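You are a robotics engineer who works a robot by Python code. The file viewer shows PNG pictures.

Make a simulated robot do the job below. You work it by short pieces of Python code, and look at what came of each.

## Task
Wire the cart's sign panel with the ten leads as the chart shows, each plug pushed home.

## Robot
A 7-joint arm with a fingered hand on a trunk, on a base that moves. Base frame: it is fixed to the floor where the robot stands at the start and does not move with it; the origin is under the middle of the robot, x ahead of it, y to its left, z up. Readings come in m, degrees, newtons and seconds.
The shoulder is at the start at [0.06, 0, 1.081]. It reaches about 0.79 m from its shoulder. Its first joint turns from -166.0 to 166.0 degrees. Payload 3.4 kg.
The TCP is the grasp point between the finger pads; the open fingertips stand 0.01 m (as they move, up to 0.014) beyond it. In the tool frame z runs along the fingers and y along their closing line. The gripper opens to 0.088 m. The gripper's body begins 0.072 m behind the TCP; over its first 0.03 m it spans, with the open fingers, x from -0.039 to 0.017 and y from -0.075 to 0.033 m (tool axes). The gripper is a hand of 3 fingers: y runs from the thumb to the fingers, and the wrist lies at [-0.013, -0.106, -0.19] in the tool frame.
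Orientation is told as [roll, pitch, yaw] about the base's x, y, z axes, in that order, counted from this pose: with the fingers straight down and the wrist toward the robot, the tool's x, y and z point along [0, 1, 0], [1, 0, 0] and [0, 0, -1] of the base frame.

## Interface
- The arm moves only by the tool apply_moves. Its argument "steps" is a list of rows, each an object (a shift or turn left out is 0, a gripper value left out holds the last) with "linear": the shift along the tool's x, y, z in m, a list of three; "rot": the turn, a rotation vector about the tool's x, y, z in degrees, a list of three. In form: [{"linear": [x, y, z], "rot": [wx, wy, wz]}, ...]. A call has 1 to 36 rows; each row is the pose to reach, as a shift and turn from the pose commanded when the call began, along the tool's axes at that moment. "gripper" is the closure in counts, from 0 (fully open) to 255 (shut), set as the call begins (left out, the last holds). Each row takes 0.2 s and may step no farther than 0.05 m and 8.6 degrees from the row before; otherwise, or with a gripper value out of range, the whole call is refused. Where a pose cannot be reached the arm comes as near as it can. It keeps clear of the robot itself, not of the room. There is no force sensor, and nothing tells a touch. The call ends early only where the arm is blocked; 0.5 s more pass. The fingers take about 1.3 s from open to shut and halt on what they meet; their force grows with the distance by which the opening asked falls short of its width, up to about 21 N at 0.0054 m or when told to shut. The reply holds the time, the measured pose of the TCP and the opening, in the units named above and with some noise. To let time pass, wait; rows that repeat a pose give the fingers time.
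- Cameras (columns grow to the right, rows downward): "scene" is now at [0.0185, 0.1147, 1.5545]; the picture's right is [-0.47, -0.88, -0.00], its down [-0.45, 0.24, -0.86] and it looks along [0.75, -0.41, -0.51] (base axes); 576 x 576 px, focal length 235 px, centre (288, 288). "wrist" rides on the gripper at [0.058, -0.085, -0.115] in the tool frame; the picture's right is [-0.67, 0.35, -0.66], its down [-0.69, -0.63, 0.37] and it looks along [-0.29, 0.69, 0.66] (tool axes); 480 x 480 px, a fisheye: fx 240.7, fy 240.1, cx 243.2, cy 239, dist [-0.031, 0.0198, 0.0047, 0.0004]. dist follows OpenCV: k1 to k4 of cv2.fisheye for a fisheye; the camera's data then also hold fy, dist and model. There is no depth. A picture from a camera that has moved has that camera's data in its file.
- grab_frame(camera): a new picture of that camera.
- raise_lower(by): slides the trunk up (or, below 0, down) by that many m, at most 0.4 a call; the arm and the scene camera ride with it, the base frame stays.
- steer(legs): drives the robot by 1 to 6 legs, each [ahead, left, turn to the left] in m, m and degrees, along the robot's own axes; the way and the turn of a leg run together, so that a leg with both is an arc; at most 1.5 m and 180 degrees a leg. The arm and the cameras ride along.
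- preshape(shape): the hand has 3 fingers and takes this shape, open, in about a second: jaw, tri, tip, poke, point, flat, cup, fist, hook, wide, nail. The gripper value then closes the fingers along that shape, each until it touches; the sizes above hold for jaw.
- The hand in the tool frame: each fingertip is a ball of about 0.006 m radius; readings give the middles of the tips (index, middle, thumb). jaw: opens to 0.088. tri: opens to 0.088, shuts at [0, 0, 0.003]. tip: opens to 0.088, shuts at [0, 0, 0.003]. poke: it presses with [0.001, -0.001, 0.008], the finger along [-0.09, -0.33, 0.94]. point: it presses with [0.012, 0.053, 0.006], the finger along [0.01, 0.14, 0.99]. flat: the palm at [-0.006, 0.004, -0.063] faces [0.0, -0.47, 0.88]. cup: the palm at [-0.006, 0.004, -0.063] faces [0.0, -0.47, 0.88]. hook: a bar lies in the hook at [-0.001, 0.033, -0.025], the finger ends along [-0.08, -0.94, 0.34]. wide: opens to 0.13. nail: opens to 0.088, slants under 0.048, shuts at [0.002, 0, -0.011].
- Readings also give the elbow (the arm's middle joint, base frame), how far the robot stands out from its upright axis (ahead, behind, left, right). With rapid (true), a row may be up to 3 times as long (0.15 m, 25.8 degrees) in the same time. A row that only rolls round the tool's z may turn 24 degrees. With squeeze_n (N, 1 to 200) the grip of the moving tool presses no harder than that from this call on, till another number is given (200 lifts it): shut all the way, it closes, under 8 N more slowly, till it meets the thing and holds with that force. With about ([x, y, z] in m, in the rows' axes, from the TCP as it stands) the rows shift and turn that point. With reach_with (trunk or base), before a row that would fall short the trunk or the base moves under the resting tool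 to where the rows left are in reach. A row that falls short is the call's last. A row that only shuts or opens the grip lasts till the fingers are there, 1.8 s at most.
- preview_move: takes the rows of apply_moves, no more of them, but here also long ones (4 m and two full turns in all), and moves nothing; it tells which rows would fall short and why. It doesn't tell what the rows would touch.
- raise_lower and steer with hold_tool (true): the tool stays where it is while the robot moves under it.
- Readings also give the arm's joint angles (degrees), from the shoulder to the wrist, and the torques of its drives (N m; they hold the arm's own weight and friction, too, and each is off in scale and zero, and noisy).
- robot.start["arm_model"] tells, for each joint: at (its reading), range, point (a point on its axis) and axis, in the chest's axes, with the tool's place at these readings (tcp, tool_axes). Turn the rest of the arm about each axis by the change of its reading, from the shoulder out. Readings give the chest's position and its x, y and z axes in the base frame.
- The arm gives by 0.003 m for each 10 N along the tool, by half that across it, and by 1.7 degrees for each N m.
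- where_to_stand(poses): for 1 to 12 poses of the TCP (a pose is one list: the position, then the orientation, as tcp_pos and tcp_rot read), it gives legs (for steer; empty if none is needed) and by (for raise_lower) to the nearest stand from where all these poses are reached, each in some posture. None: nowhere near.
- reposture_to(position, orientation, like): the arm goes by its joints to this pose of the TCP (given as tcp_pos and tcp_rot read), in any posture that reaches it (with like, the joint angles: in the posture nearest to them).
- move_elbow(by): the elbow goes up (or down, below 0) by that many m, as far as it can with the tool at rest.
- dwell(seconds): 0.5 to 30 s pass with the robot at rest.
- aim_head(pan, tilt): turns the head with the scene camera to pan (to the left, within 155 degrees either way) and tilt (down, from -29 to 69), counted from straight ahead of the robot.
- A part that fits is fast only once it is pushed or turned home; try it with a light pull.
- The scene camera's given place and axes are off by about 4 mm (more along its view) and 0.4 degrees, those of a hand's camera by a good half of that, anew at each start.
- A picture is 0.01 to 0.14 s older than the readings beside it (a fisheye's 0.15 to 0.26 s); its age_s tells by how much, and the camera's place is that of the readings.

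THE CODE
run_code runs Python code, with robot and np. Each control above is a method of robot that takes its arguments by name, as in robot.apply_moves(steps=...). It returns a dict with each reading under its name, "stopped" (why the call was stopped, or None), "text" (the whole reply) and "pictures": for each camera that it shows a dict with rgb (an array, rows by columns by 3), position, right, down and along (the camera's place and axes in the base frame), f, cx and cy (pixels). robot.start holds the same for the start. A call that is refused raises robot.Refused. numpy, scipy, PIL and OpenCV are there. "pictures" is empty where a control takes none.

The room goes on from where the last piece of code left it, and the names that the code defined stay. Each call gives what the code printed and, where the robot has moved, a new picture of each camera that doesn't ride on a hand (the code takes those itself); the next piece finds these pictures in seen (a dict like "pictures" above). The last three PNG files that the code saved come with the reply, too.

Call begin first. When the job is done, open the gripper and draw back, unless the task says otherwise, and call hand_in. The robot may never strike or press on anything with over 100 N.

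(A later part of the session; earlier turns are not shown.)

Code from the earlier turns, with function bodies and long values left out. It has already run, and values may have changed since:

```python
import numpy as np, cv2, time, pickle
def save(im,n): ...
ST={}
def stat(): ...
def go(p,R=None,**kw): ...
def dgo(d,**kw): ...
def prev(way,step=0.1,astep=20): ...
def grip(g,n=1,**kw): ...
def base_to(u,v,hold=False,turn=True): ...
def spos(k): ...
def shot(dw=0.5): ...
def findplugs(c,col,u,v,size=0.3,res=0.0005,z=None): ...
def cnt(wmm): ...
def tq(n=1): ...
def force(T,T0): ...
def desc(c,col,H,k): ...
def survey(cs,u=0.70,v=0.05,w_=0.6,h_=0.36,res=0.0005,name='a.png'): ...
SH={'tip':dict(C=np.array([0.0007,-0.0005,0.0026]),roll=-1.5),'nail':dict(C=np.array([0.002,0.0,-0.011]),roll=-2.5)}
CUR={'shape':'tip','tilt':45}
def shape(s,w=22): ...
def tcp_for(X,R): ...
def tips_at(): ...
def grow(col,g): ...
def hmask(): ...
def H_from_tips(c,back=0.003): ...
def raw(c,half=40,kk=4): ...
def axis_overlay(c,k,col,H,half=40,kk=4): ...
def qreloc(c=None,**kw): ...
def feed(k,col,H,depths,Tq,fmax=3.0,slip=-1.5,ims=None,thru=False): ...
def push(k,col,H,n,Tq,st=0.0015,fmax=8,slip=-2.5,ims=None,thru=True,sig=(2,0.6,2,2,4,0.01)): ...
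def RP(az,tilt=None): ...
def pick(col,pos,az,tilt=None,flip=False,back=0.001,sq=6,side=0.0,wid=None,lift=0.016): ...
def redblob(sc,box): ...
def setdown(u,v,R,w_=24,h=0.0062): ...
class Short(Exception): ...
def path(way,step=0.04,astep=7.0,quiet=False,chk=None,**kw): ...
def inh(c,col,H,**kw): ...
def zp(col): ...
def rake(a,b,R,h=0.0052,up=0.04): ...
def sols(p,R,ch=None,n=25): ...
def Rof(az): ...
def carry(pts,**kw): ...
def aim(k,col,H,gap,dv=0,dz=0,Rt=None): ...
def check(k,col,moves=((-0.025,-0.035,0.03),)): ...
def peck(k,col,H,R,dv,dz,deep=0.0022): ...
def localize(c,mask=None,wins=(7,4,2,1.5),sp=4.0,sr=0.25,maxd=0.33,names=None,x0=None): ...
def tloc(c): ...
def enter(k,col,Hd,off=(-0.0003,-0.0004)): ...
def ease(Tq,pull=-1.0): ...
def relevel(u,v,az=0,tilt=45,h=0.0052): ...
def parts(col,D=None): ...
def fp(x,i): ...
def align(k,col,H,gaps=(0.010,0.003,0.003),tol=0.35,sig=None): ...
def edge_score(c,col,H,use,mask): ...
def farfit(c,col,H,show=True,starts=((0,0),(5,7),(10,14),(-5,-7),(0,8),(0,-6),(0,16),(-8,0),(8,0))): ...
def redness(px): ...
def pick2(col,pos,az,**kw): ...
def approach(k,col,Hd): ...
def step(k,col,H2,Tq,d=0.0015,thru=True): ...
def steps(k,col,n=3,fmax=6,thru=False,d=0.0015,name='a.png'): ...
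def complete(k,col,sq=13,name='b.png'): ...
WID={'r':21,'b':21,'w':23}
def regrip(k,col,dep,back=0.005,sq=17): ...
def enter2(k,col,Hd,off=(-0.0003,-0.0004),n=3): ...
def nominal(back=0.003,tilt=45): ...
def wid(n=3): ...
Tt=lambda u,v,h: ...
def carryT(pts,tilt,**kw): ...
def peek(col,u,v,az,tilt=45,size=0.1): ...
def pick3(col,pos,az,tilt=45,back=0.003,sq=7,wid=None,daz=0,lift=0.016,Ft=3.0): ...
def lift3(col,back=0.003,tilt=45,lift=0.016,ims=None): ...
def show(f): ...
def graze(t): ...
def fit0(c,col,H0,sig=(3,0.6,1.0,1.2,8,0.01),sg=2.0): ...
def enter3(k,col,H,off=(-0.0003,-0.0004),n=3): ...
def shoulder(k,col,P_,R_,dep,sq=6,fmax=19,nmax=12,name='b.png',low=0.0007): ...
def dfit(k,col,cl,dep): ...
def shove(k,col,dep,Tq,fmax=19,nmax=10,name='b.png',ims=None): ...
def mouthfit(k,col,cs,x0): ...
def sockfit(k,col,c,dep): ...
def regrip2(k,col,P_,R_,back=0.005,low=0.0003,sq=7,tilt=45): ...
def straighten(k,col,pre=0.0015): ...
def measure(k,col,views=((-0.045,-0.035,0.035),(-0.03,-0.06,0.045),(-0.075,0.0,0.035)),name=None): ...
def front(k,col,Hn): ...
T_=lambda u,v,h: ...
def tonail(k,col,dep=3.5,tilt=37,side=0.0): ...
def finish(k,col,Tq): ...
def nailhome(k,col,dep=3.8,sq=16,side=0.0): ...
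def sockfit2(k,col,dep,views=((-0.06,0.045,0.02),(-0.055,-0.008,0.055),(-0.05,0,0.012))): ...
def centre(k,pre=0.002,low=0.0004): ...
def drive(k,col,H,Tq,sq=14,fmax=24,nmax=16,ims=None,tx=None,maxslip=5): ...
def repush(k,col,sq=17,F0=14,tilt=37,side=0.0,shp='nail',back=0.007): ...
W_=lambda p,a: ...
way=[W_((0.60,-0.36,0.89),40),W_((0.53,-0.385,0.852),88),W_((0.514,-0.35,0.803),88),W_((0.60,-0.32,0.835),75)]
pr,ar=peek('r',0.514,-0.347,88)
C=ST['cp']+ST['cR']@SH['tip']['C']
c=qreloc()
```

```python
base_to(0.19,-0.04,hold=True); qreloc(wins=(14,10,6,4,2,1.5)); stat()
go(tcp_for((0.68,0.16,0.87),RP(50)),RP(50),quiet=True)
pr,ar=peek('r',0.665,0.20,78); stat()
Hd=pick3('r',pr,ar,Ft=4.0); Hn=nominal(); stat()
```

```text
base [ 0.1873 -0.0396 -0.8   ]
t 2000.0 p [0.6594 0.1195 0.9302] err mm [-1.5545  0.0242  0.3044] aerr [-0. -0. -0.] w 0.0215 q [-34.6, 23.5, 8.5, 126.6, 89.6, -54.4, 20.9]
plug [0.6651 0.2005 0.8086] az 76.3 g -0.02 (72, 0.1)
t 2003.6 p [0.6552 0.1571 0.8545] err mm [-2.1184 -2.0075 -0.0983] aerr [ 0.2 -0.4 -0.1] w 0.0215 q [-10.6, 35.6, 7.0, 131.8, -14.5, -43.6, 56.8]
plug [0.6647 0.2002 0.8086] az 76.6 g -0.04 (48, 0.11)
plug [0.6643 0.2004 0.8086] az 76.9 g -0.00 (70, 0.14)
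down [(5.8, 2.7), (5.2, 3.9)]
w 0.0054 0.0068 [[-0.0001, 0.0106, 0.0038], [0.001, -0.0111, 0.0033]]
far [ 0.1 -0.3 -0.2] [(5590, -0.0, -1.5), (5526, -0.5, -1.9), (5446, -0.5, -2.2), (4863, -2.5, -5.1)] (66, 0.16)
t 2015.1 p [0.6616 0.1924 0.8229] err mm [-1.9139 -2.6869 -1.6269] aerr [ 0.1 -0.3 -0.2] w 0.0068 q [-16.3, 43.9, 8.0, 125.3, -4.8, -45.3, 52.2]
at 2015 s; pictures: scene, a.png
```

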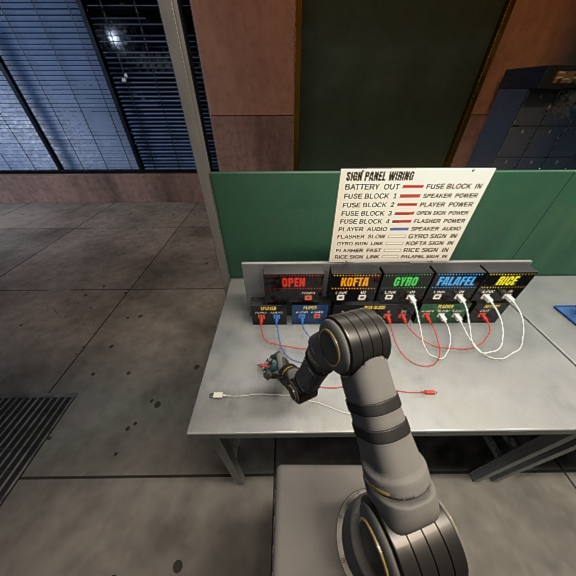

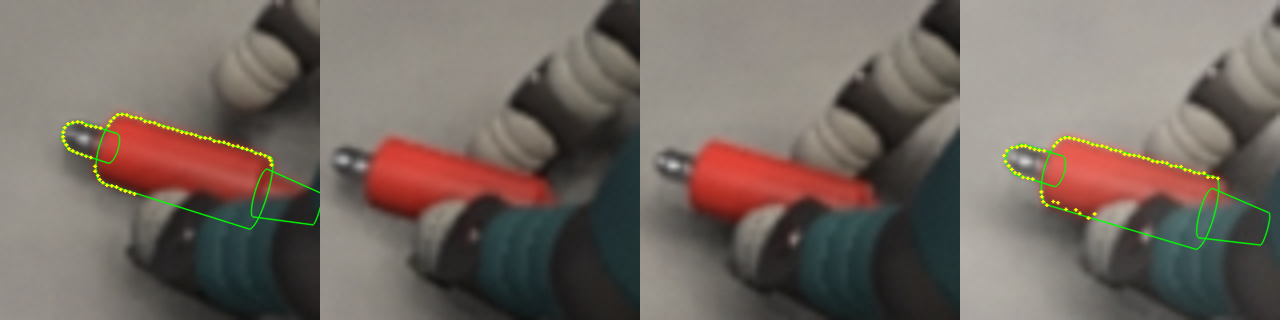

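```python
carry([((0.68,0.17,0.855),55),((0.73,0.09,0.872),20),((0.765,0.02,0.868),0),((0.783,0.002,0.8535),0)],quiet=True); stat()
H2=front('PPOW','r',Hn)
```

```text
t 2019.3 p [0.7783 0.0001 0.8538] err mm [-2.4021 -1.3996 -1.0561] aerr [ 0.2 -0.1 -0.4] w 0.0062 q [-22.0, 49.4, 0.1, 98.4, 93.0, -51.4, 18.5]
[-0.6 -1.1 -0.1  0.5  0.2 -0.7 -0.1] [[-0.0001, 0.0106, 0.0038], [0.0023, -0.0112, 0.0033]]
inhand [ 0.05  0.02 -0.2  -3.62 -2.69  0.   -0.12] (70, 0.12)
fit0 [ 0.1  0.  -0.2 -3.6 -2.7] (70, 0.12)
tip [-55.61  -3.18  -0.37] az -4.3 pit -3.0
far [-0.   0.3  0.1] [(8010, -4.0, -3.0), (7994, -3.9, -2.8), (7958, -3.8, -2.9), (7952, -3.6, -2.6)] (69, 0.12)
tip [-55.7   -3.1   -0.21] az -4.7 pit -3.3
at 2020 s; pictures: scene, b.png
```

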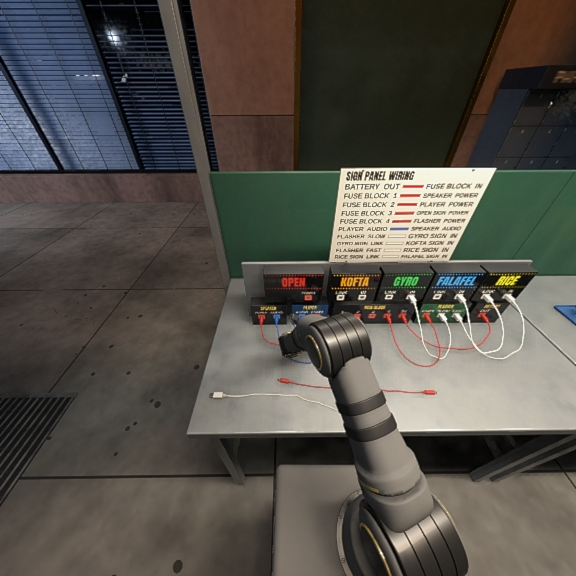

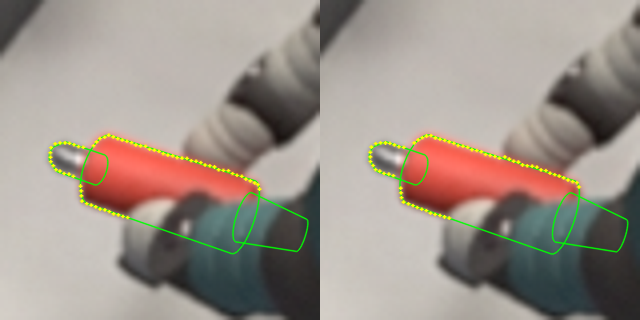

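```python
graze(0.19); print(enter3('PPOW','r',H2))
```

```text
align 0.01 tip [-9.91  0.8   0.85] az 0.3 pit 1.1 [ 0.   0.   0.1 -0.   1.2  0. ] (52, 0.19)
align 0.003 tip [-2.24 -0.44 -0.37] az -0.2 pit 1.4 [-0.  -0.   0.  -0.   1.5 -0. ] (53, 0.15)
align 0.003 tip [-3.24  0.35  0.16] az -0.2 pit 1.3 [-0.1 -0.   0.1 -0.   1.4  0. ] (52, 0.18)
peck -0.3 -0.4 F 1.6 [ 1.8  0.1 -0.3] tip [ 0.67 -1.13 -0.68] az -0.2 pit -0.4 [-0.6 -0.   0.7  0.  -1.7] w 0.0062
step F 2.9 tip [ 1.79 -0.46  0.08] az -0.2 pit 3.2 slip -0.7 give [-1.2 -0.1 -0.3] 0.0062
step F 4.1 tip [ 2.54 -0.9  -0.39] az -0.2 pit 0.2 slip -0.6 give [-2.  -0.6  0.3] 0.0062
step F 5.8 tip [ 3.32 -0.51  0.17] az -0.2 pit 1.7 slip -1.2 give [-2.2 -0.2  0.2] 0.0062
[0.7 1.8 2.5 3.3]
at 2031 s; pictures: scene, a.png
```

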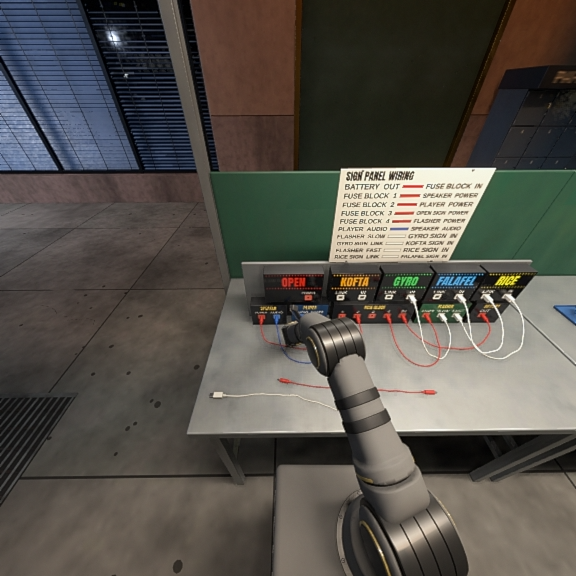

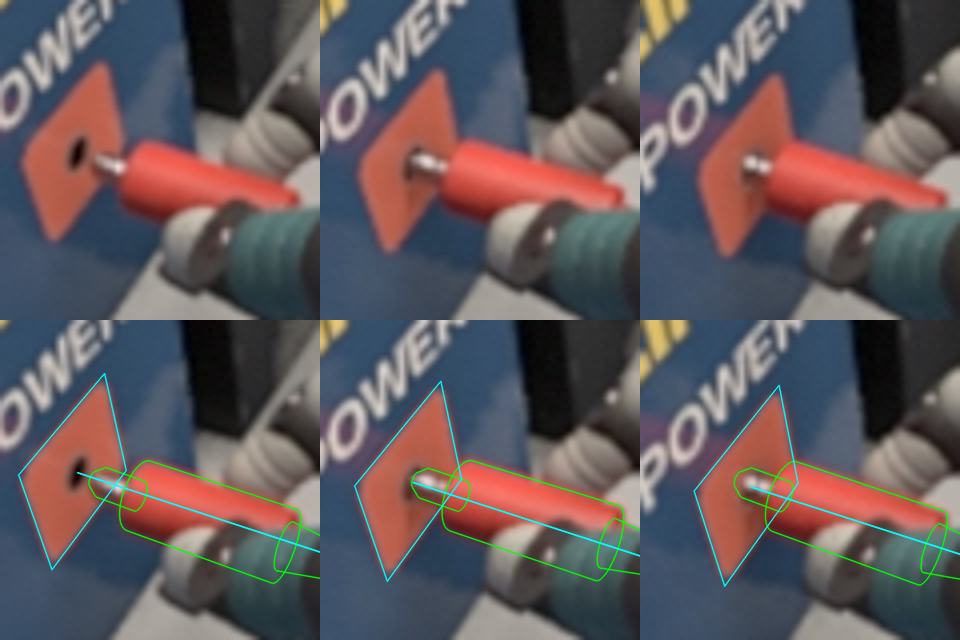

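```python
def nailhome(k,col,dep=3.8,sq=16,side=0.0,views=((-0.06,0.04,0.03),(-0.055,-0.008,0.055),(-0.05,0,0.012))):
    graze(0.15); ok=False
    try:
        ease(ST['E']['Tq'],pull=1.5); grip(cnt(WID[col])); S=spos(k); R=RP(0,45)
        go(tcp_for(S+[-0.047,0,0.02],R),R,quiet=True,step=0.008,astep=3)
        P_,R_,x=sockfit2(k,col,dep,views); im=ST['ov']
        if x[0]<2.5 or abs(x[2])>8: save(im,'a.png'); raise Exception('plug not seated enough')
        go(tcp_for(S+[-0.055,0,0.03],R),R,quiet=True,step=0.02); go(tcp_for(S+[-0.06,side,0.05],R),R,quiet=True,step=0.02); shape('nail',23)
        go(tcp_for(S+[-0.055,0,0.03],R),R,quiet=True,step=0.02)
        im2=regrip2(k,col,P_-[0,0.0012,0],R_,tilt=37,back=0.006,low=0.0006); save(np.vstack([im,im2]),'a.png')
        centre(k,low=0.0006); ok=complete(k,col,sq=sq)
        if ok:
            go(tcp_for(S+[-0.06,side,0.05],RP(0)),RP(0),quiet=True); shape('tip',21)
    finally: graze(0.3)
    return ok
steps('PPOW','r',n=1,name=None); ST['chk']=(-0.028,-0.03,0.03)
print(nailhome('PPOW','r'))
```

```text
step F 7.1 tip [ 3.65 -0.99 -0.45] az -0.2 pit 1.3 slip -1.5 give [-3.  -0.7 -0.1] 0.0062
ease [5.9, 3.4, 0.7]
sockfit2 depth 3.8 az 0.3 pit 2.9 (168, 0.18)
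regrip [1.4 0.9 0.6] [[0.003, 0.0086, -0.0115], [0.002, -0.0141, -0.0125]] 0.0087 tip [3.78 0.02 0.25] az -0.3 pit 5.6 [-0.5  1.3 -1.1 -0.6  2.7]
centre [-1.2  0.4] [ 4.1 -0.   0.5]
drive start F 3.8 tip [ 3.66 -0.13  0.17] az 0.8 pit 2.6 w 0.0087 0.0067
depth,F,slip,w,Fv,Fz [(3.9, 7.4, -0.3, 6.5, 0.9, 0.4), (4.0, 10.0, -1.0, 6.6, 0.3, 0.7), (4.7, 12.0, -1.3, 7.1, 1.1, 1.4), (5.5, 14.5, -1.7, 7.4, 1.1, 1.4), (9.2, 11.9, -1.6, 7.6, 0.8, 1.3), (9.4, 14.1, -1.6, 7.8, -0.5, 0.6)] tip [9.42 0.03 0.59] az 2.5 pit 3.5
step F 14.8 tip [9.45 0.01 0.65] az 3.0 pit 4.1 slip -4.4 give [-4.4  0.4  0.8] 0.0079
ease [12.9, 7.6, 5.1, 2.2, 1.5, -1.7]
CHECK PPOW front beyond face mm 0.17 az -1.3 pit 0.1 g 0.04 (56, 0.17)
True
at 2076 s; pictures: scene, a.png, b.png
```

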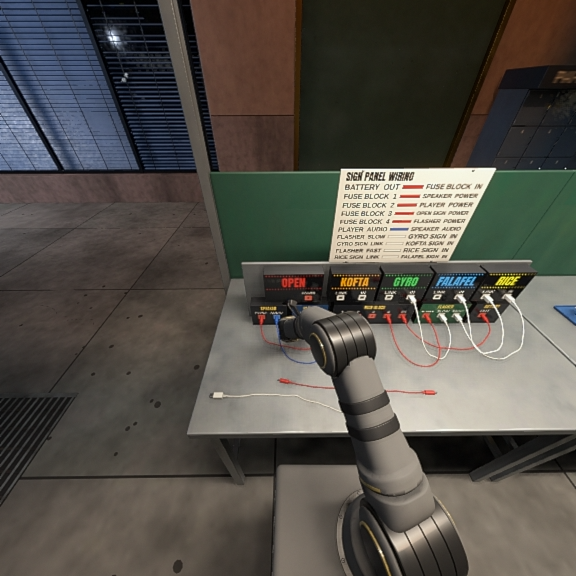

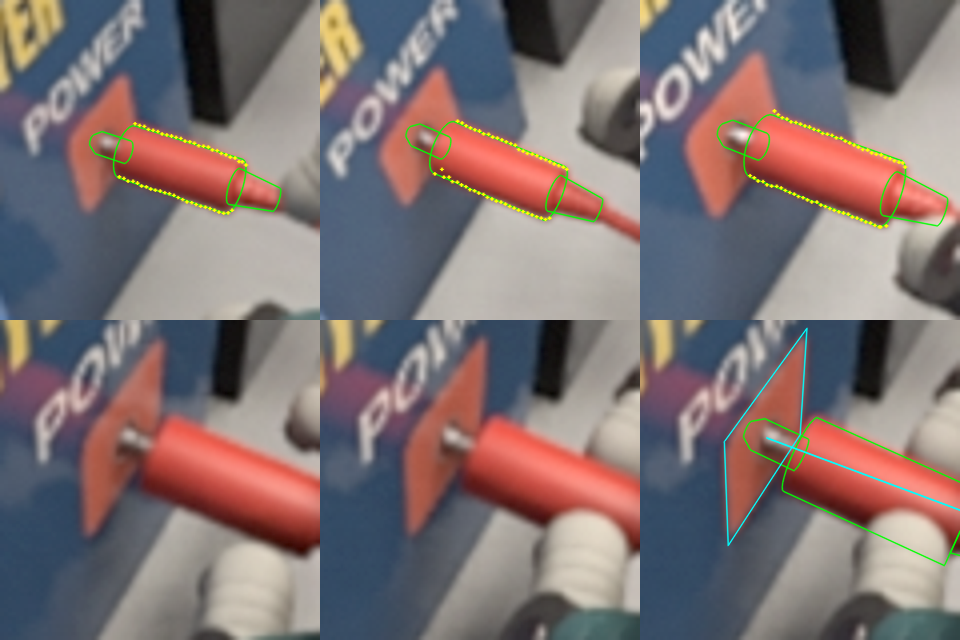

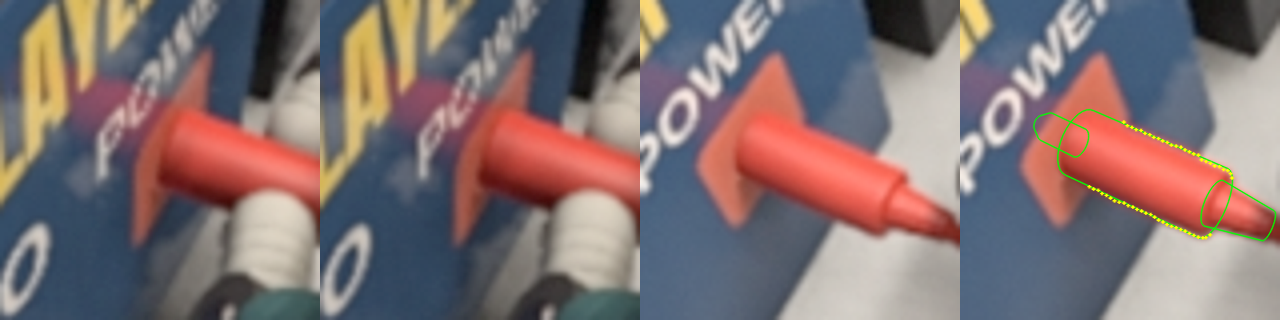

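```python
go((0.70,-0.05,0.97),RP(0),quiet=True)
base_to(0.2,-0.27)
go((0.66,-0.22,0.97),RP(0),quiet=True); c=qreloc(wins=(14,10,6,4,2,1.5)); print(ST['lx'].round(1),ST['lq'][1]); c=qreloc(); stat()
L=findplugs(c,'r',0.58,-0.32,0.16); print(L)
go((0.59,-0.26,0.92),RP(-55),quiet=True)
pr,ar=peek('r',0.577,-0.325,-92,size=0.14); stat()
survey([ST['pc']],0.60,-0.30,0.3,0.2,0.0005,name='a.png'); save(ST['peek'],'b.png')
```

```text
base [ 0.2028 -0.2691  0.2   ]
[-1.8  0.1 -1.4  0.3  0.  -0.1 -0. ] 0.09
t 2081.2 p [ 0.6573 -0.2198  0.9683] err mm [-1.0431  0.461  -0.1475] aerr [-0.3  0.   0.1] w 0.0204 q [-25.8, 12.7, 6.2, 132.2, 102.3, -58.7, 15.9]
[(np.float64(0.5754), np.float64(-0.3237), np.float64(-92.8), 326)]
weak localisation None none
plug [ 0.5766 -0.3239  0.8086] az -92.6 g -0.04 (73, 0.12)
t 2085.7 p [ 0.58   -0.2839  0.8556] err mm [ 1.9518 -1.2535  2.2439] aerr [-0.6  0.   0.1] w 0.0204 q [-11.3, 54.6, 6.2, 88.0, 155.9, -93.2, 46.5]
at 2086 s; pictures: scene, a.png, b.png
```

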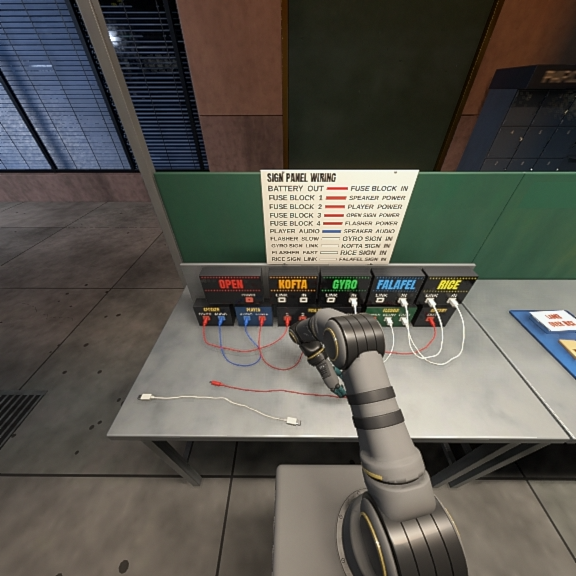

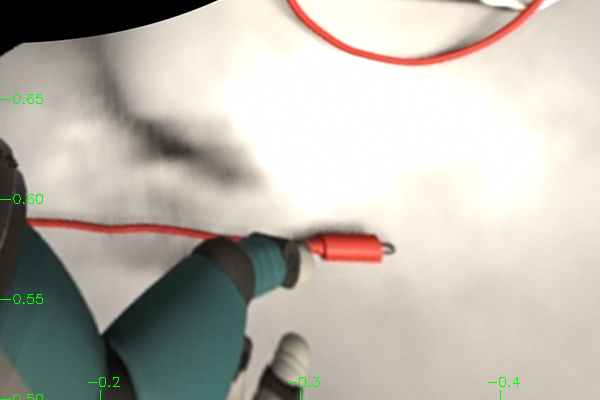

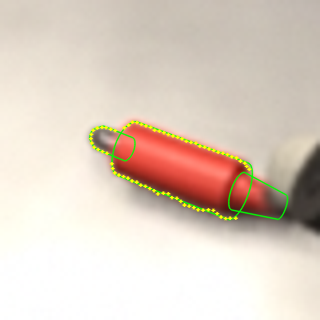

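```python
Hd=pick3('r',pr,ar,Ft=4.0); Hn=nominal(); stat()
carry([((0.60,-0.31,0.845),-75),((0.67,-0.265,0.865),-35),((0.745,-0.222,0.862),-3),((0.783,-0.218,0.853),0)],quiet=True); stat()
H2=front('FB3','r',Hn)
```

```text
weak localisation None none
plug [ 0.5767 -0.3247  0.8086] az -92.6 g -0.05 (49, 0.11)
plug [ 0.5765 -0.3247  0.8086] az -92.3 g -0.10 (67, 0.15)
down [(5.8, -0.1), (4.5, 1.5), (3.2, 2.9)]
w 0.0065 0.0042 [[0.001, 0.0087, 0.0038], [0.002, -0.0127, 0.003]]
far [ 1.5  0.6 -0.1] [(8680, -0.0, -0.0), (7523, -4.8, -6.5), (7422, -4.9, -6.5), (7390, -5.0, -6.8)] (75, 0.12)
t 2098.4 p [ 0.5789 -0.3208  0.8244] err mm [ 2.633  -1.4456  1.8175] aerr [-0.5  0.  -0.2] w 0.0042 q [-3.8, 58.9, 9.7, 88.2, 149.5, -89.7, 47.8]
t 2103.2 p [ 0.7827 -0.2173  0.8572] err mm [2.0206 1.1425 2.8439] aerr [-0.5 -0.1 -0.2] w 0.0042 q [-15.5, 49.2, 8.8, 99.8, 88.7, -57.6, 19.2]
[ 2.8  0.1  2.5 -0.4  0.3 -0.6 -0.1] [[0.001, 0.0087, 0.0038], [0.0023, -0.0116, 0.003]]
inhand [ 1.84 -0.09  0.08 -3.87  0.73  0.   -0.07] (73, 0.11)
fit0 [ 1.8 -0.1  0.1 -3.9  0.7] (73, 0.11)
tip [-49.74  -0.38   4.19] az -4.4 pit 0.5
far [ 2.1 -0.4 -0.4] [(7904, -3.7, 1.0), (7855, -4.4, 0.1), (7845, -4.1, 0.5), (7790, -4.1, 0.6)] (73, 0.11)
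tip [-49.53  -0.68   3.81] az -4.3 pit 0.8
at 2104 s; pictures: scene, a.png, b.png
```

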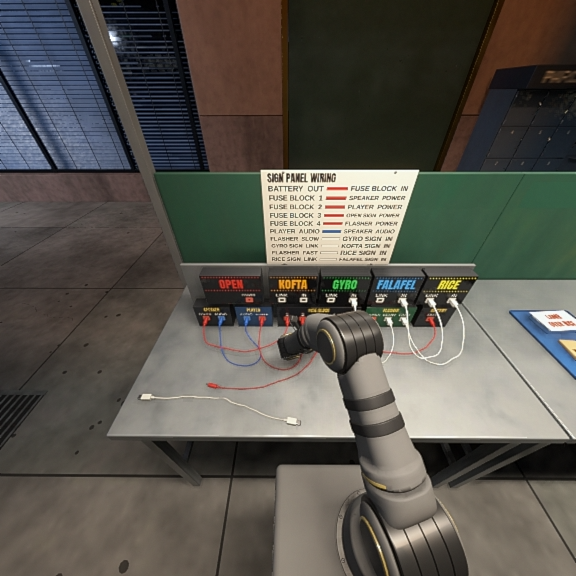

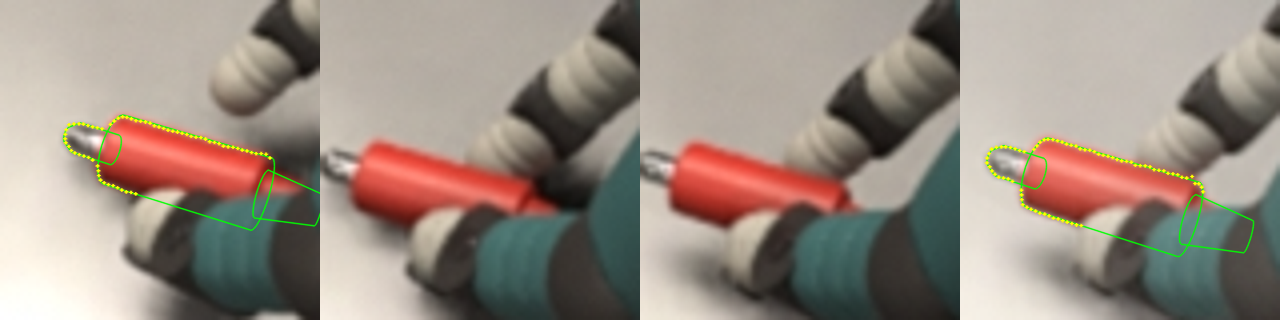

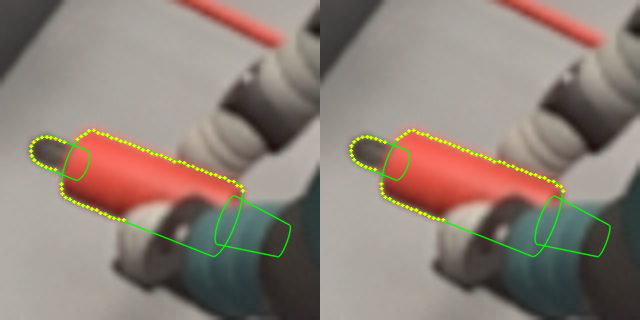

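```python
graze(0.19); print(enter3('FB3','r',H2))
```

```text
align 0.01 tip [-10.62  -0.34  -1.04] az 0.0 pit -2.1 [-0.2 -0.  -0.4 -0.  -2.  -0. ] (59, 0.1)
align 0.003 tip [-3.07  0.39 -0.53] az 0.0 pit -2.3 [-0.2 -0.  -0.5  0.  -2.2 -0. ] (57, 0.15)
align 0.003 tip [-3.12  0.07  0.01] az 0.0 pit -2.3 [-0.2 -0.  -0.4  0.  -2.3 -0. ] (57, 0.14)
peck -0.3 -0.4 F 1.7 [1.4 0.4 0.1] tip [ 1.37 -0.55 -0.39] az -0.0 pit -2.1 [-0.3 -0.  -0.4 -0.   0.3] w 0.0049
step F 3.0 tip [ 2.32 -0.85 -0.76] az 0.0 pit -4.1 slip -0.5 give [-0.8 -0.6  1.1] 0.0053
step F 3.9 tip [ 2.88 -0.63 -0.33] az -0.0 pit -3.7 slip -0.6 give [-1.7 -0.3  1.1] 0.0055
step F 5.5 tip [ 3.03 -1.09 -1.  ] az -0.0 pit -4.8 slip -1.4 give [-2.2 -0.8  1.2] 0.0054
[1.4 2.3 2.9 3. ]
at 2117 s; pictures: scene, a.png
```

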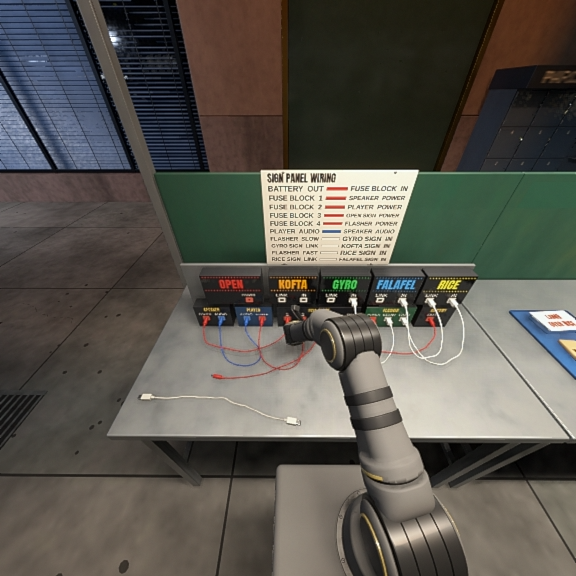

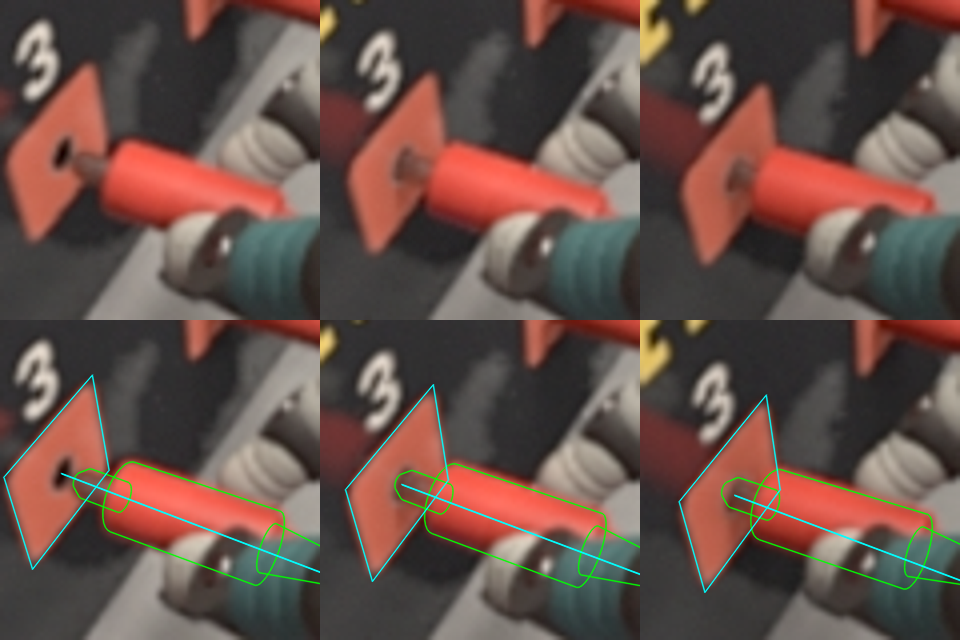

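```python
steps('FB3','r',n=1,name=None); ST['chk']=(-0.028,-0.025,0.03)
print(nailhome('FB3','r'))
```

```text
step F 5.5 tip [ 4.23 -0.37 -0.07] az -0.0 pit -2.2 slip -1.3 give [-2.6 -0.1  1.3] 0.0053
ease [4.7, 2.1, 0.9]
sockfit2 depth 4.1 az 3.1 pit 0.3 (163, 0.22)
regrip [ 0.3  0.8 -0.1] [[0.0026, 0.0074, -0.0099], [0.002, -0.0137, -0.0115]] 0.0066 tip [3.57 0.64 0.08] az 2.4 pit 2.4 [-0.1  1.9 -1.4 -0.4  2.4]
centre [-0.2  0.3] [3.  0.7 0.4]
drive start F 3.6 tip [ 3.84 -0.4   0.3 ] az 0.5 pit 5.0 w 0.0056 0.0051
depth,F,slip,w,Fv,Fz [(3.8, 7.7, -0.4, 5.0, 0.5, -0.1), (4.3, 8.6, -1.4, 5.0, 1.3, 0.9), (4.6, 11.1, -2.2, 5.0, 0.7, 0.2), (5.4, 12.0, -2.7, 5.2, 1.0, 1.0), (8.2, 9.9, -2.6, 5.2, 0.0, -0.0), (9.2, 11.4, -2.6, 5.2, 0.2, -0.0), (9.5, 13.0, -2.9, 5.3, 0.3, -0.1)] tip [9.49 0.35 1.07] az 3.7 pit 6.8
step F 15.1 tip [9.49 0.46 1.11] az 3.8 pit 6.9 slip -4.6 give [-5.9  0.7  1.1] 0.0053
ease [13.0, 7.5, 4.6, -0.5]
CHECK FB3 front beyond face mm 0.36 az 0.1 pit -0.1 g 0.05 (54, 0.34)
True
at 2163 s; pictures: scene, a.png, b.png
```

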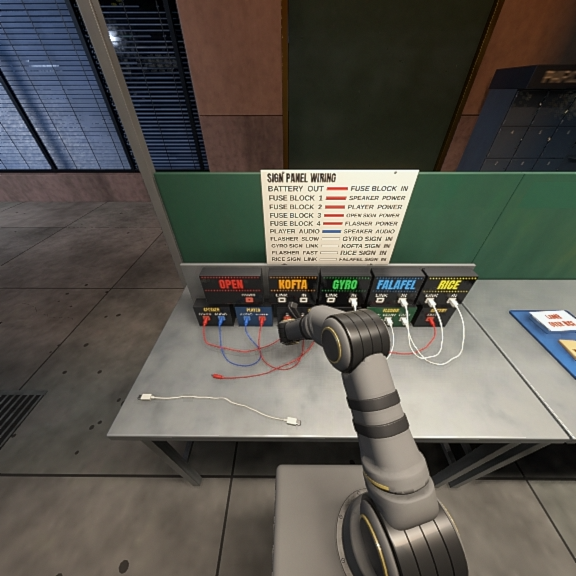

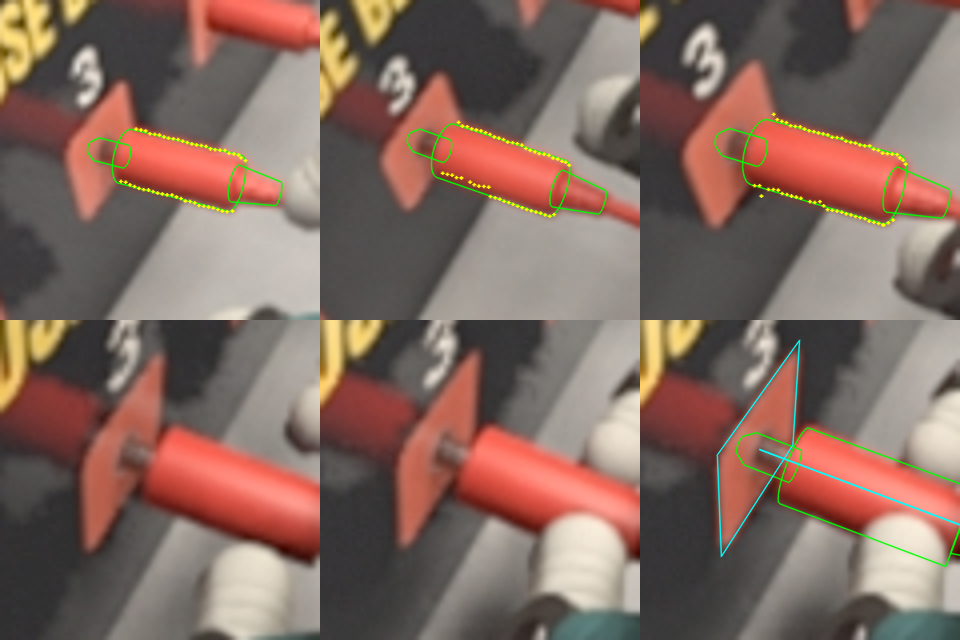

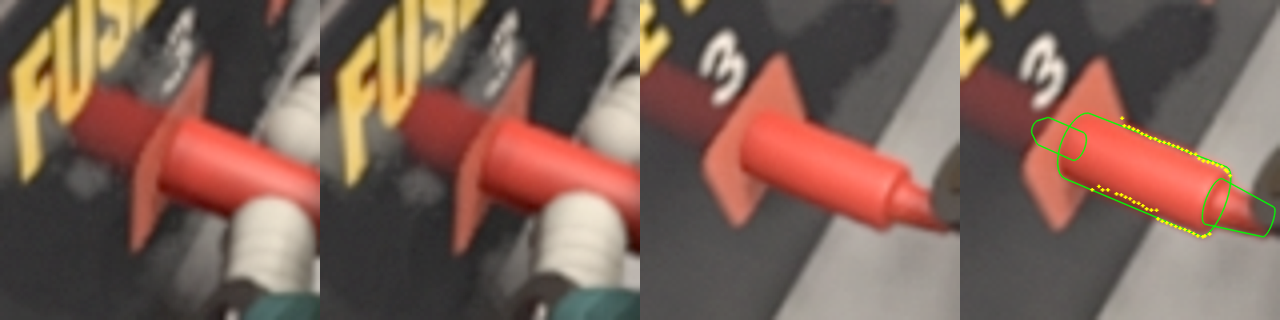

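```python
go((0.70,-0.15,0.97),RP(0),quiet=True)
base_to(0.17,-0.08)
go((0.69,0.14,0.95),RP(0),quiet=True); c=qreloc(wins=(14,10,6,4,2,1.5)); print(ST['lx'].round(1),ST['lq'][1]); c=qreloc(); stat()
L=findplugs(c,'r',0.645,0.13,0.16); print(L)
survey([c],0.67,0.10,0.3,0.2,0.0005,name='a.png')
```

```text
base [ 0.1701 -0.0858  0.1   ]
[ 2.7 -0.3 -0.1  0.1  0.1 -0.1 -0. ] 0.12
t 2168.2 p [0.6902 0.1399 0.9495] err mm [-2.6599  0.3757 -0.7783] aerr [-0.5 -0.4  0.1] w 0.0201 q [-30.4, 44.2, 20.9, 88.5, 106.3, -80.1, 8.5]
[(np.float64(0.6415), np.float64(0.1314), np.float64(78.5), 318)]
at 2168 s; pictures: scene, a.png
```

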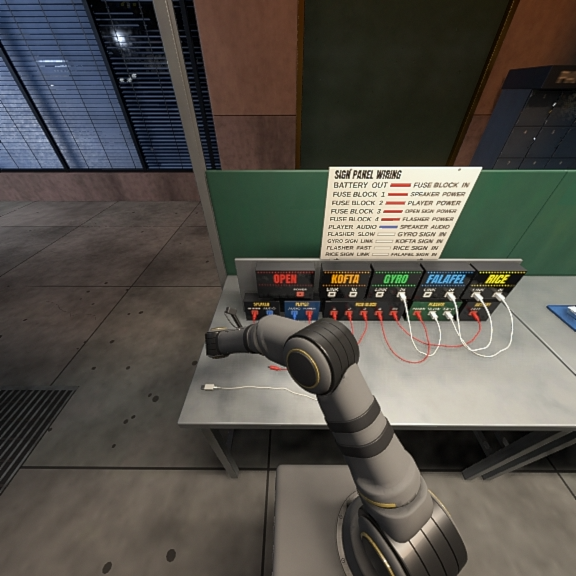

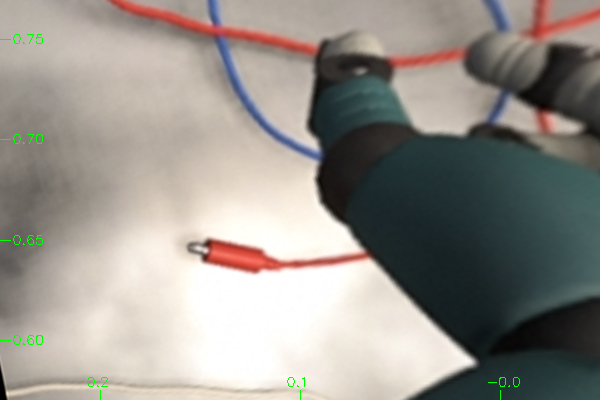

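```python
go(tcp_for((0.67,0.11,0.88),RP(50)),RP(50),quiet=True)
pr,ar=peek('r',0.6415,0.1314,78.5); stat()
Hd=pick3('r',pr,ar,Ft=4.0,tilt=49,back=0.005); Hn=nominal(0.005,49); stat()
grip(255,squeeze_n=8.5)
carry([((0.655,0.11,0.86),60),((0.69,0.07,0.91),25),((0.72,0.045,0.948),3),((0.735,0.042,0.9515),0)],quiet=True); stat()
H2=front('OPOW','r',Hn); save(shot()['rgb'],'c.png')
```

```text
plug [0.6432 0.1331 0.8086] az 78.3 g 0.04 (73, 0.12)
t 2172.6 p [0.6309 0.0893 0.8523] err mm [-2.9075 -0.5686 -0.3672] aerr [-0.2 -0.2 -0.2] w 0.0201 q [3.7, 36.0, 14.2, 134.1, -20.2, -43.8, 52.6]
plug [0.6429 0.1334 0.8086] az 78.6 g 0.00 (48, 0.14)
plug [0.6426 0.1332 0.8086] az 78.3 g -0.03 (66, 0.13)
down [(5.8, 2.4), (5.0, 3.7)]
w 0.0106 0.0107 [[0.0009, 0.011, 0.0041], [0.0015, -0.0112, 0.0016]]
far [0.  0.4 1.2] [(7139, 2.7, 7.8), (7123, 3.2, 8.5), (6872, 0.2, 4.5), (6736, -0.4, 3.9)] (73, 0.12)
t 2184.5 p [0.64   0.1231 0.8239] err mm [-1.4924 -2.8008 -0.3087] aerr [-0.1 -0.2 -0. ] w 0.0107 q [0.6, 46.4, 15.6, 127.6, -16.8, -49.1, 50.9]
t 2188.8 p [0.7308 0.04   0.9522] err mm [-1.8259 -1.5327 -0.4901] aerr [-0.1 -0.   0.2] w 0.0112 q [-16.8, 37.7, 19.9, 101.2, 95.6, -69.4, 13.1]
[-0.6 -1.6  0.9  0.   0.2 -0.3 -0. ] [[0.0, 0.0112, 0.0033], [0.0015, -0.0112, 0.0016]]
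inhand [-0.29  0.02  2.9  -0.15 14.14  0.   -0.04] (80, 0.15)
fit0 [-0.3  0.   2.9 -0.1 14.1] (80, 0.15)
tip [-102.51   -2.18    9.64] az -0.4 pit 13.9
far [-0.4  0.2  3.2] [(8144, -0.0, 14.4), (7289, -6.9, 5.1), (7166, -7.1, 4.8), (6970, -9.2, 1.7)] (77, 0.16)
tip [-102.65   -1.93   10.  ] az -0.3 pit 14.1
at 2190 s; pictures: scene, a.png, b.png, c.png
```

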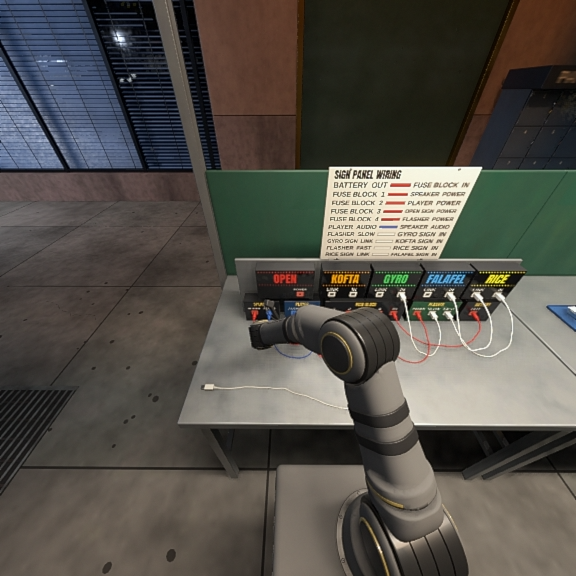

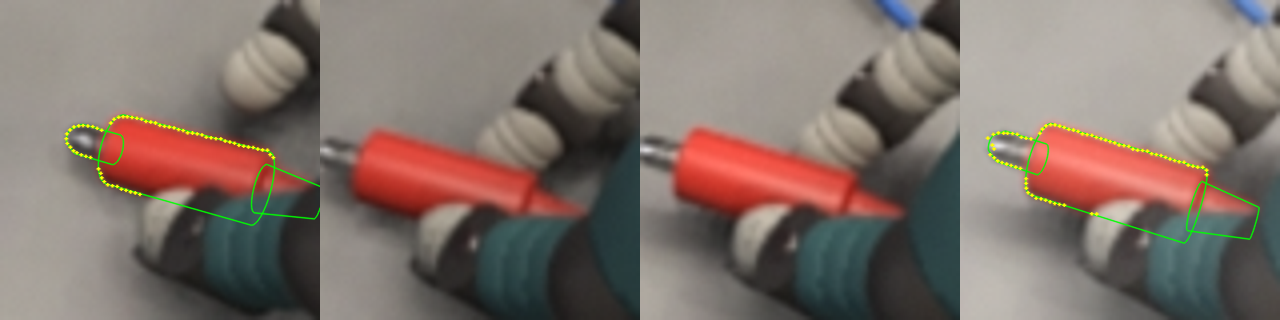

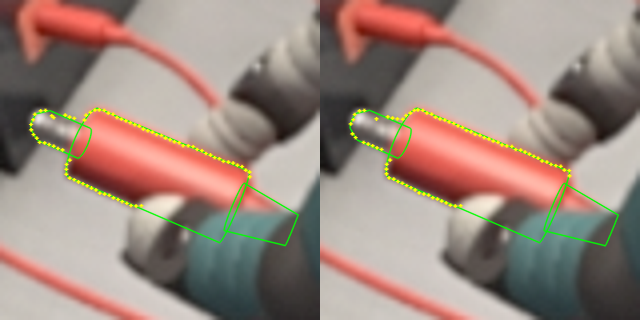

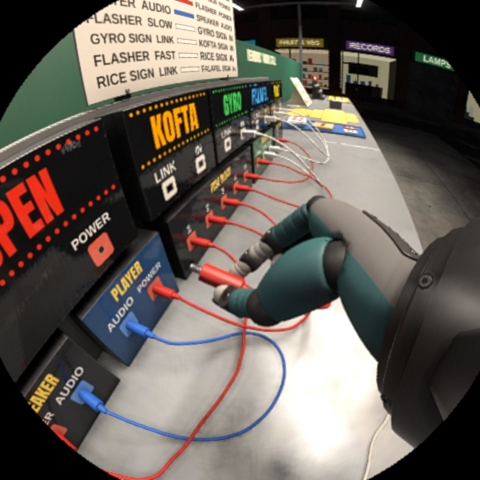

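```python
base_to(0.2,0.02,hold=True); graze(0.19)
qreloc(wins=(14,10,6,4,2,1.5))
p,R=aim('OPOW','r',H2,0.105); go(p,R,quiet=True,step=0.01,astep=4)
c=qreloc(); H3=fit0(c,'r',H2,sig=(2,0.6,1.0,1.5,5,0.01)); print(desc(c,'r',H3,'OPOW')); save(ST['ov'],'b.png')
print(enter3('OPOW','r',H3))
```

```text
base [0.1994 0.0227 0.5   ]
inhand [ 0.49  0.26 -0.36 -0.46  3.9   0.   -0.03] (78, 0.12)
fit0 [ 0.5  0.3 -0.4 -0.5  3.9] (78, 0.12)
tip [-104.48   -0.26    1.4 ] az -0.4 pit 3.7
align 0.01 tip [-10.68  -0.37   2.57] az -0.0 pit 3.0 [-0.   0.   0.2 -0.   2.7  0. ] (57, 0.14)
align 0.003 tip [-3.27 -0.02 -0.26] az 0.0 pit 3.9 [ 0.  -0.   0.3 -0.   4.  -0. ] (58, 0.16)
peck -0.3 -0.4 F 2.3 [ 2.7 -0.2 -0.7] tip [ 0.99 -0.37  0.61] az -0.0 pit 4.1 [-1.2 -0.   1.1 -0.   0.2] w 0.0092
step F 3.1 tip [1.7  0.58 2.01] az 0.0 pit 6.4 slip -1.3 give [-0.5  0.9 -0. ] 0.0096
step F 4.8 tip [ 2.77 -0.38  1.06] az -0.0 pit 6.8 slip -1.7 give [-0.5 -0.1 -0.5] 0.0096
step F 5.7 tip [3.28 0.6  1.8 ] az 0.0 pit 7.5 slip -2.1 give [-1.   0.9 -0.3] 0.0096
[1.  1.7 2.8 3.3]
at 2207 s; pictures: scene, b.png, a.png
```

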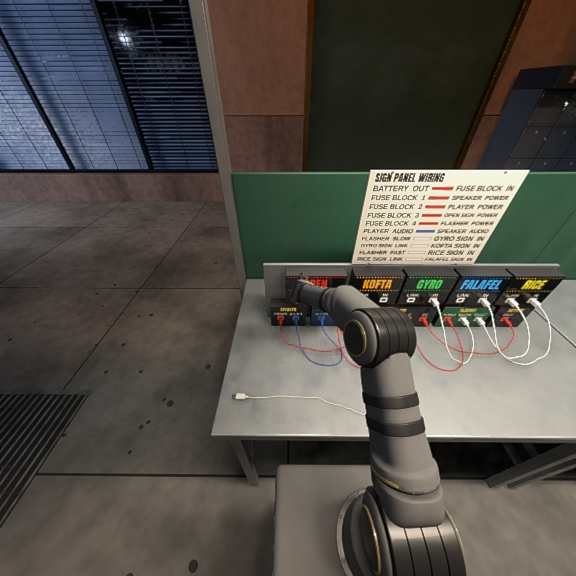

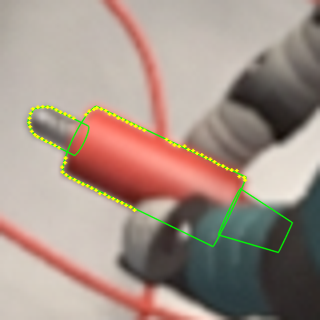

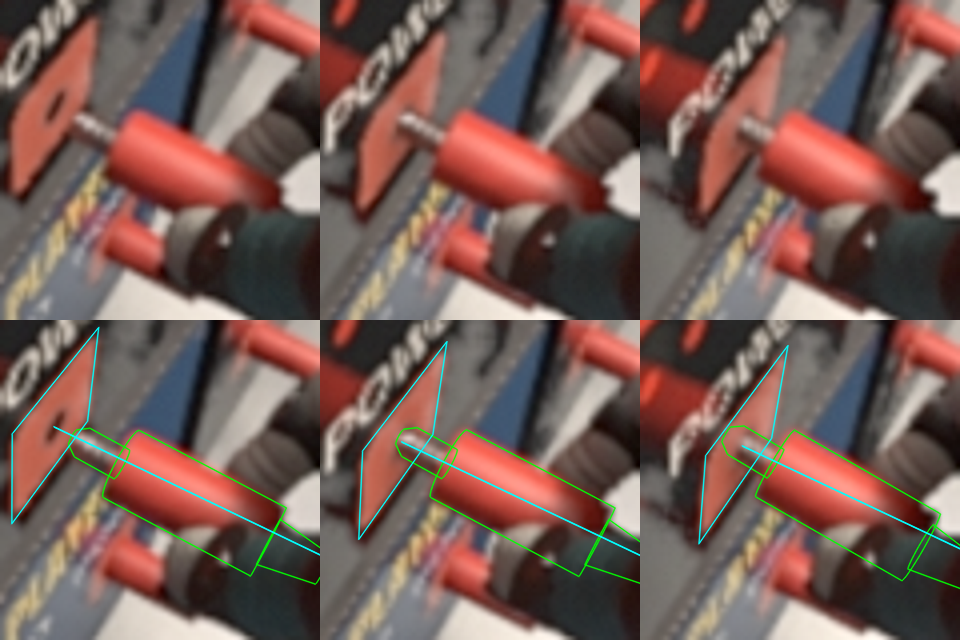

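```python
graze(0.15); dgo([0,0,0.002],quiet=True)
print(steps('OPOW','r',n=2,fmax=7.5,thru=True)); print(force(tq(),ST['E']['Tq']).round(1),ST['r']['fingertips'])
```

```text
step F 6.8 tip [ 3.95 -0.7   0.17] az -0.3 pit 2.5 slip -2.4 give [-1.9  0.8  0.2] 0.0096
[np.float64(3.954827652198789)]
[6.6 0.7 0.5] [[0.0002, 0.0103, 0.0034], [-0.0078, -0.0026, -0.0485], [0.001, -0.0104, 0.0026]]
at 2208 s; pictures: scene, a.png
```

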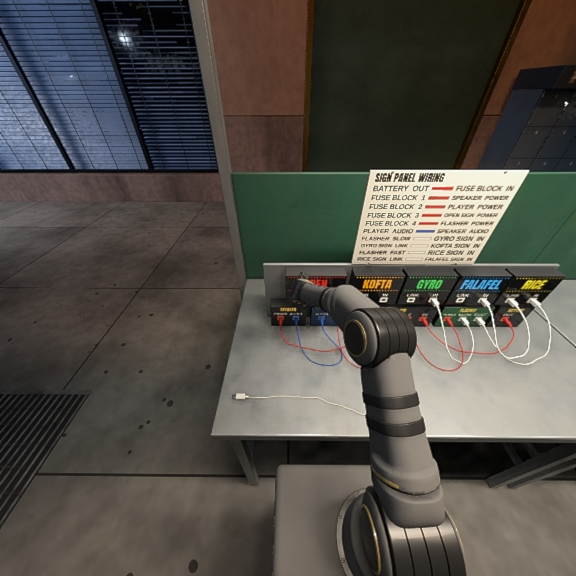

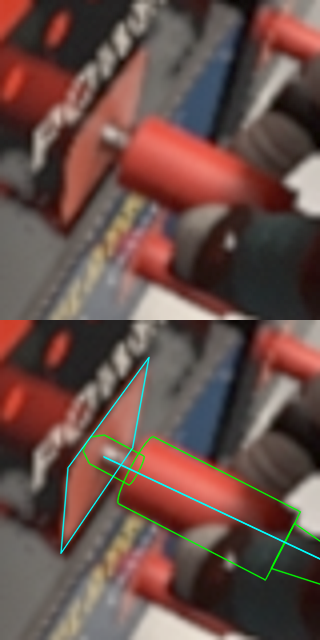

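```python
steps('OPOW','r',n=1,fmax=8,thru=True,name=None); ST['chk']=(-0.028,-0.03,0.03)
print(nailhome('OPOW','r',dep=4.2))
```

```text
step F 8.6 tip [ 4.57 -0.72  0.2 ] az 0.1 pit 3.1 slip -2.8 give [-2.4  0.4 -0.1] 0.0096
ease [7.4, 4.7, 2.8, 1.8, -1.4]
sockfit2 depth 5.5 az -0.3 pit 1.2 (144, 0.14)
regrip [ 0.6  1.3 -0.9] [[0.0035, 0.008, -0.0104], [0.0016, -0.0118, -0.0123]] 0.0067 tip [5.5  0.47 0.04] az -0.2 pit 0.9 [-0.4  2.1 -0.7 -0.1 -0.3]
centre [-0.5  0. ] [ 3.3  0.6 -0.5]
drive start F 2.9 tip [ 4.45 -0.31  0.52] az -0.4 pit 7.3 w 0.0068 0.006
depth,F,slip,w,Fv,Fz [(4.4, 7.8, -0.3, 6.0, 0.3, 0.0), (4.9, 9.9, -1.3, 6.0, 1.7, 0.5), (5.4, 11.9, -1.7, 7.0, 1.3, 0.1), (6.3, 9.7, -3.7, 6.8, 0.5, -0.1), (7.8, 9.9, -3.6, 7.0, 1.2, 0.4), (9.3, 10.5, -3.5, 7.0, 1.7, 0.6), (9.9, 12.9, -3.6, 7.1, 1.6, 0.1)] tip [9.91 0.3  1.37] az 3.1 pit 8.5
step F 9.4 tip [12.25  0.72  1.5 ] az 3.7 pit 7.5 slip -4.9 give [-3.7 -1.5  0.1] 0.007
ease [9.2, 5.5, 2.4, 0.5, -0.3]
CHECK OPOW front beyond face mm -0.16 az -1.4 pit 0.8 g 0.01 (53, 0.14)
True
at 2256 s; pictures: scene, a.png, b.png
```

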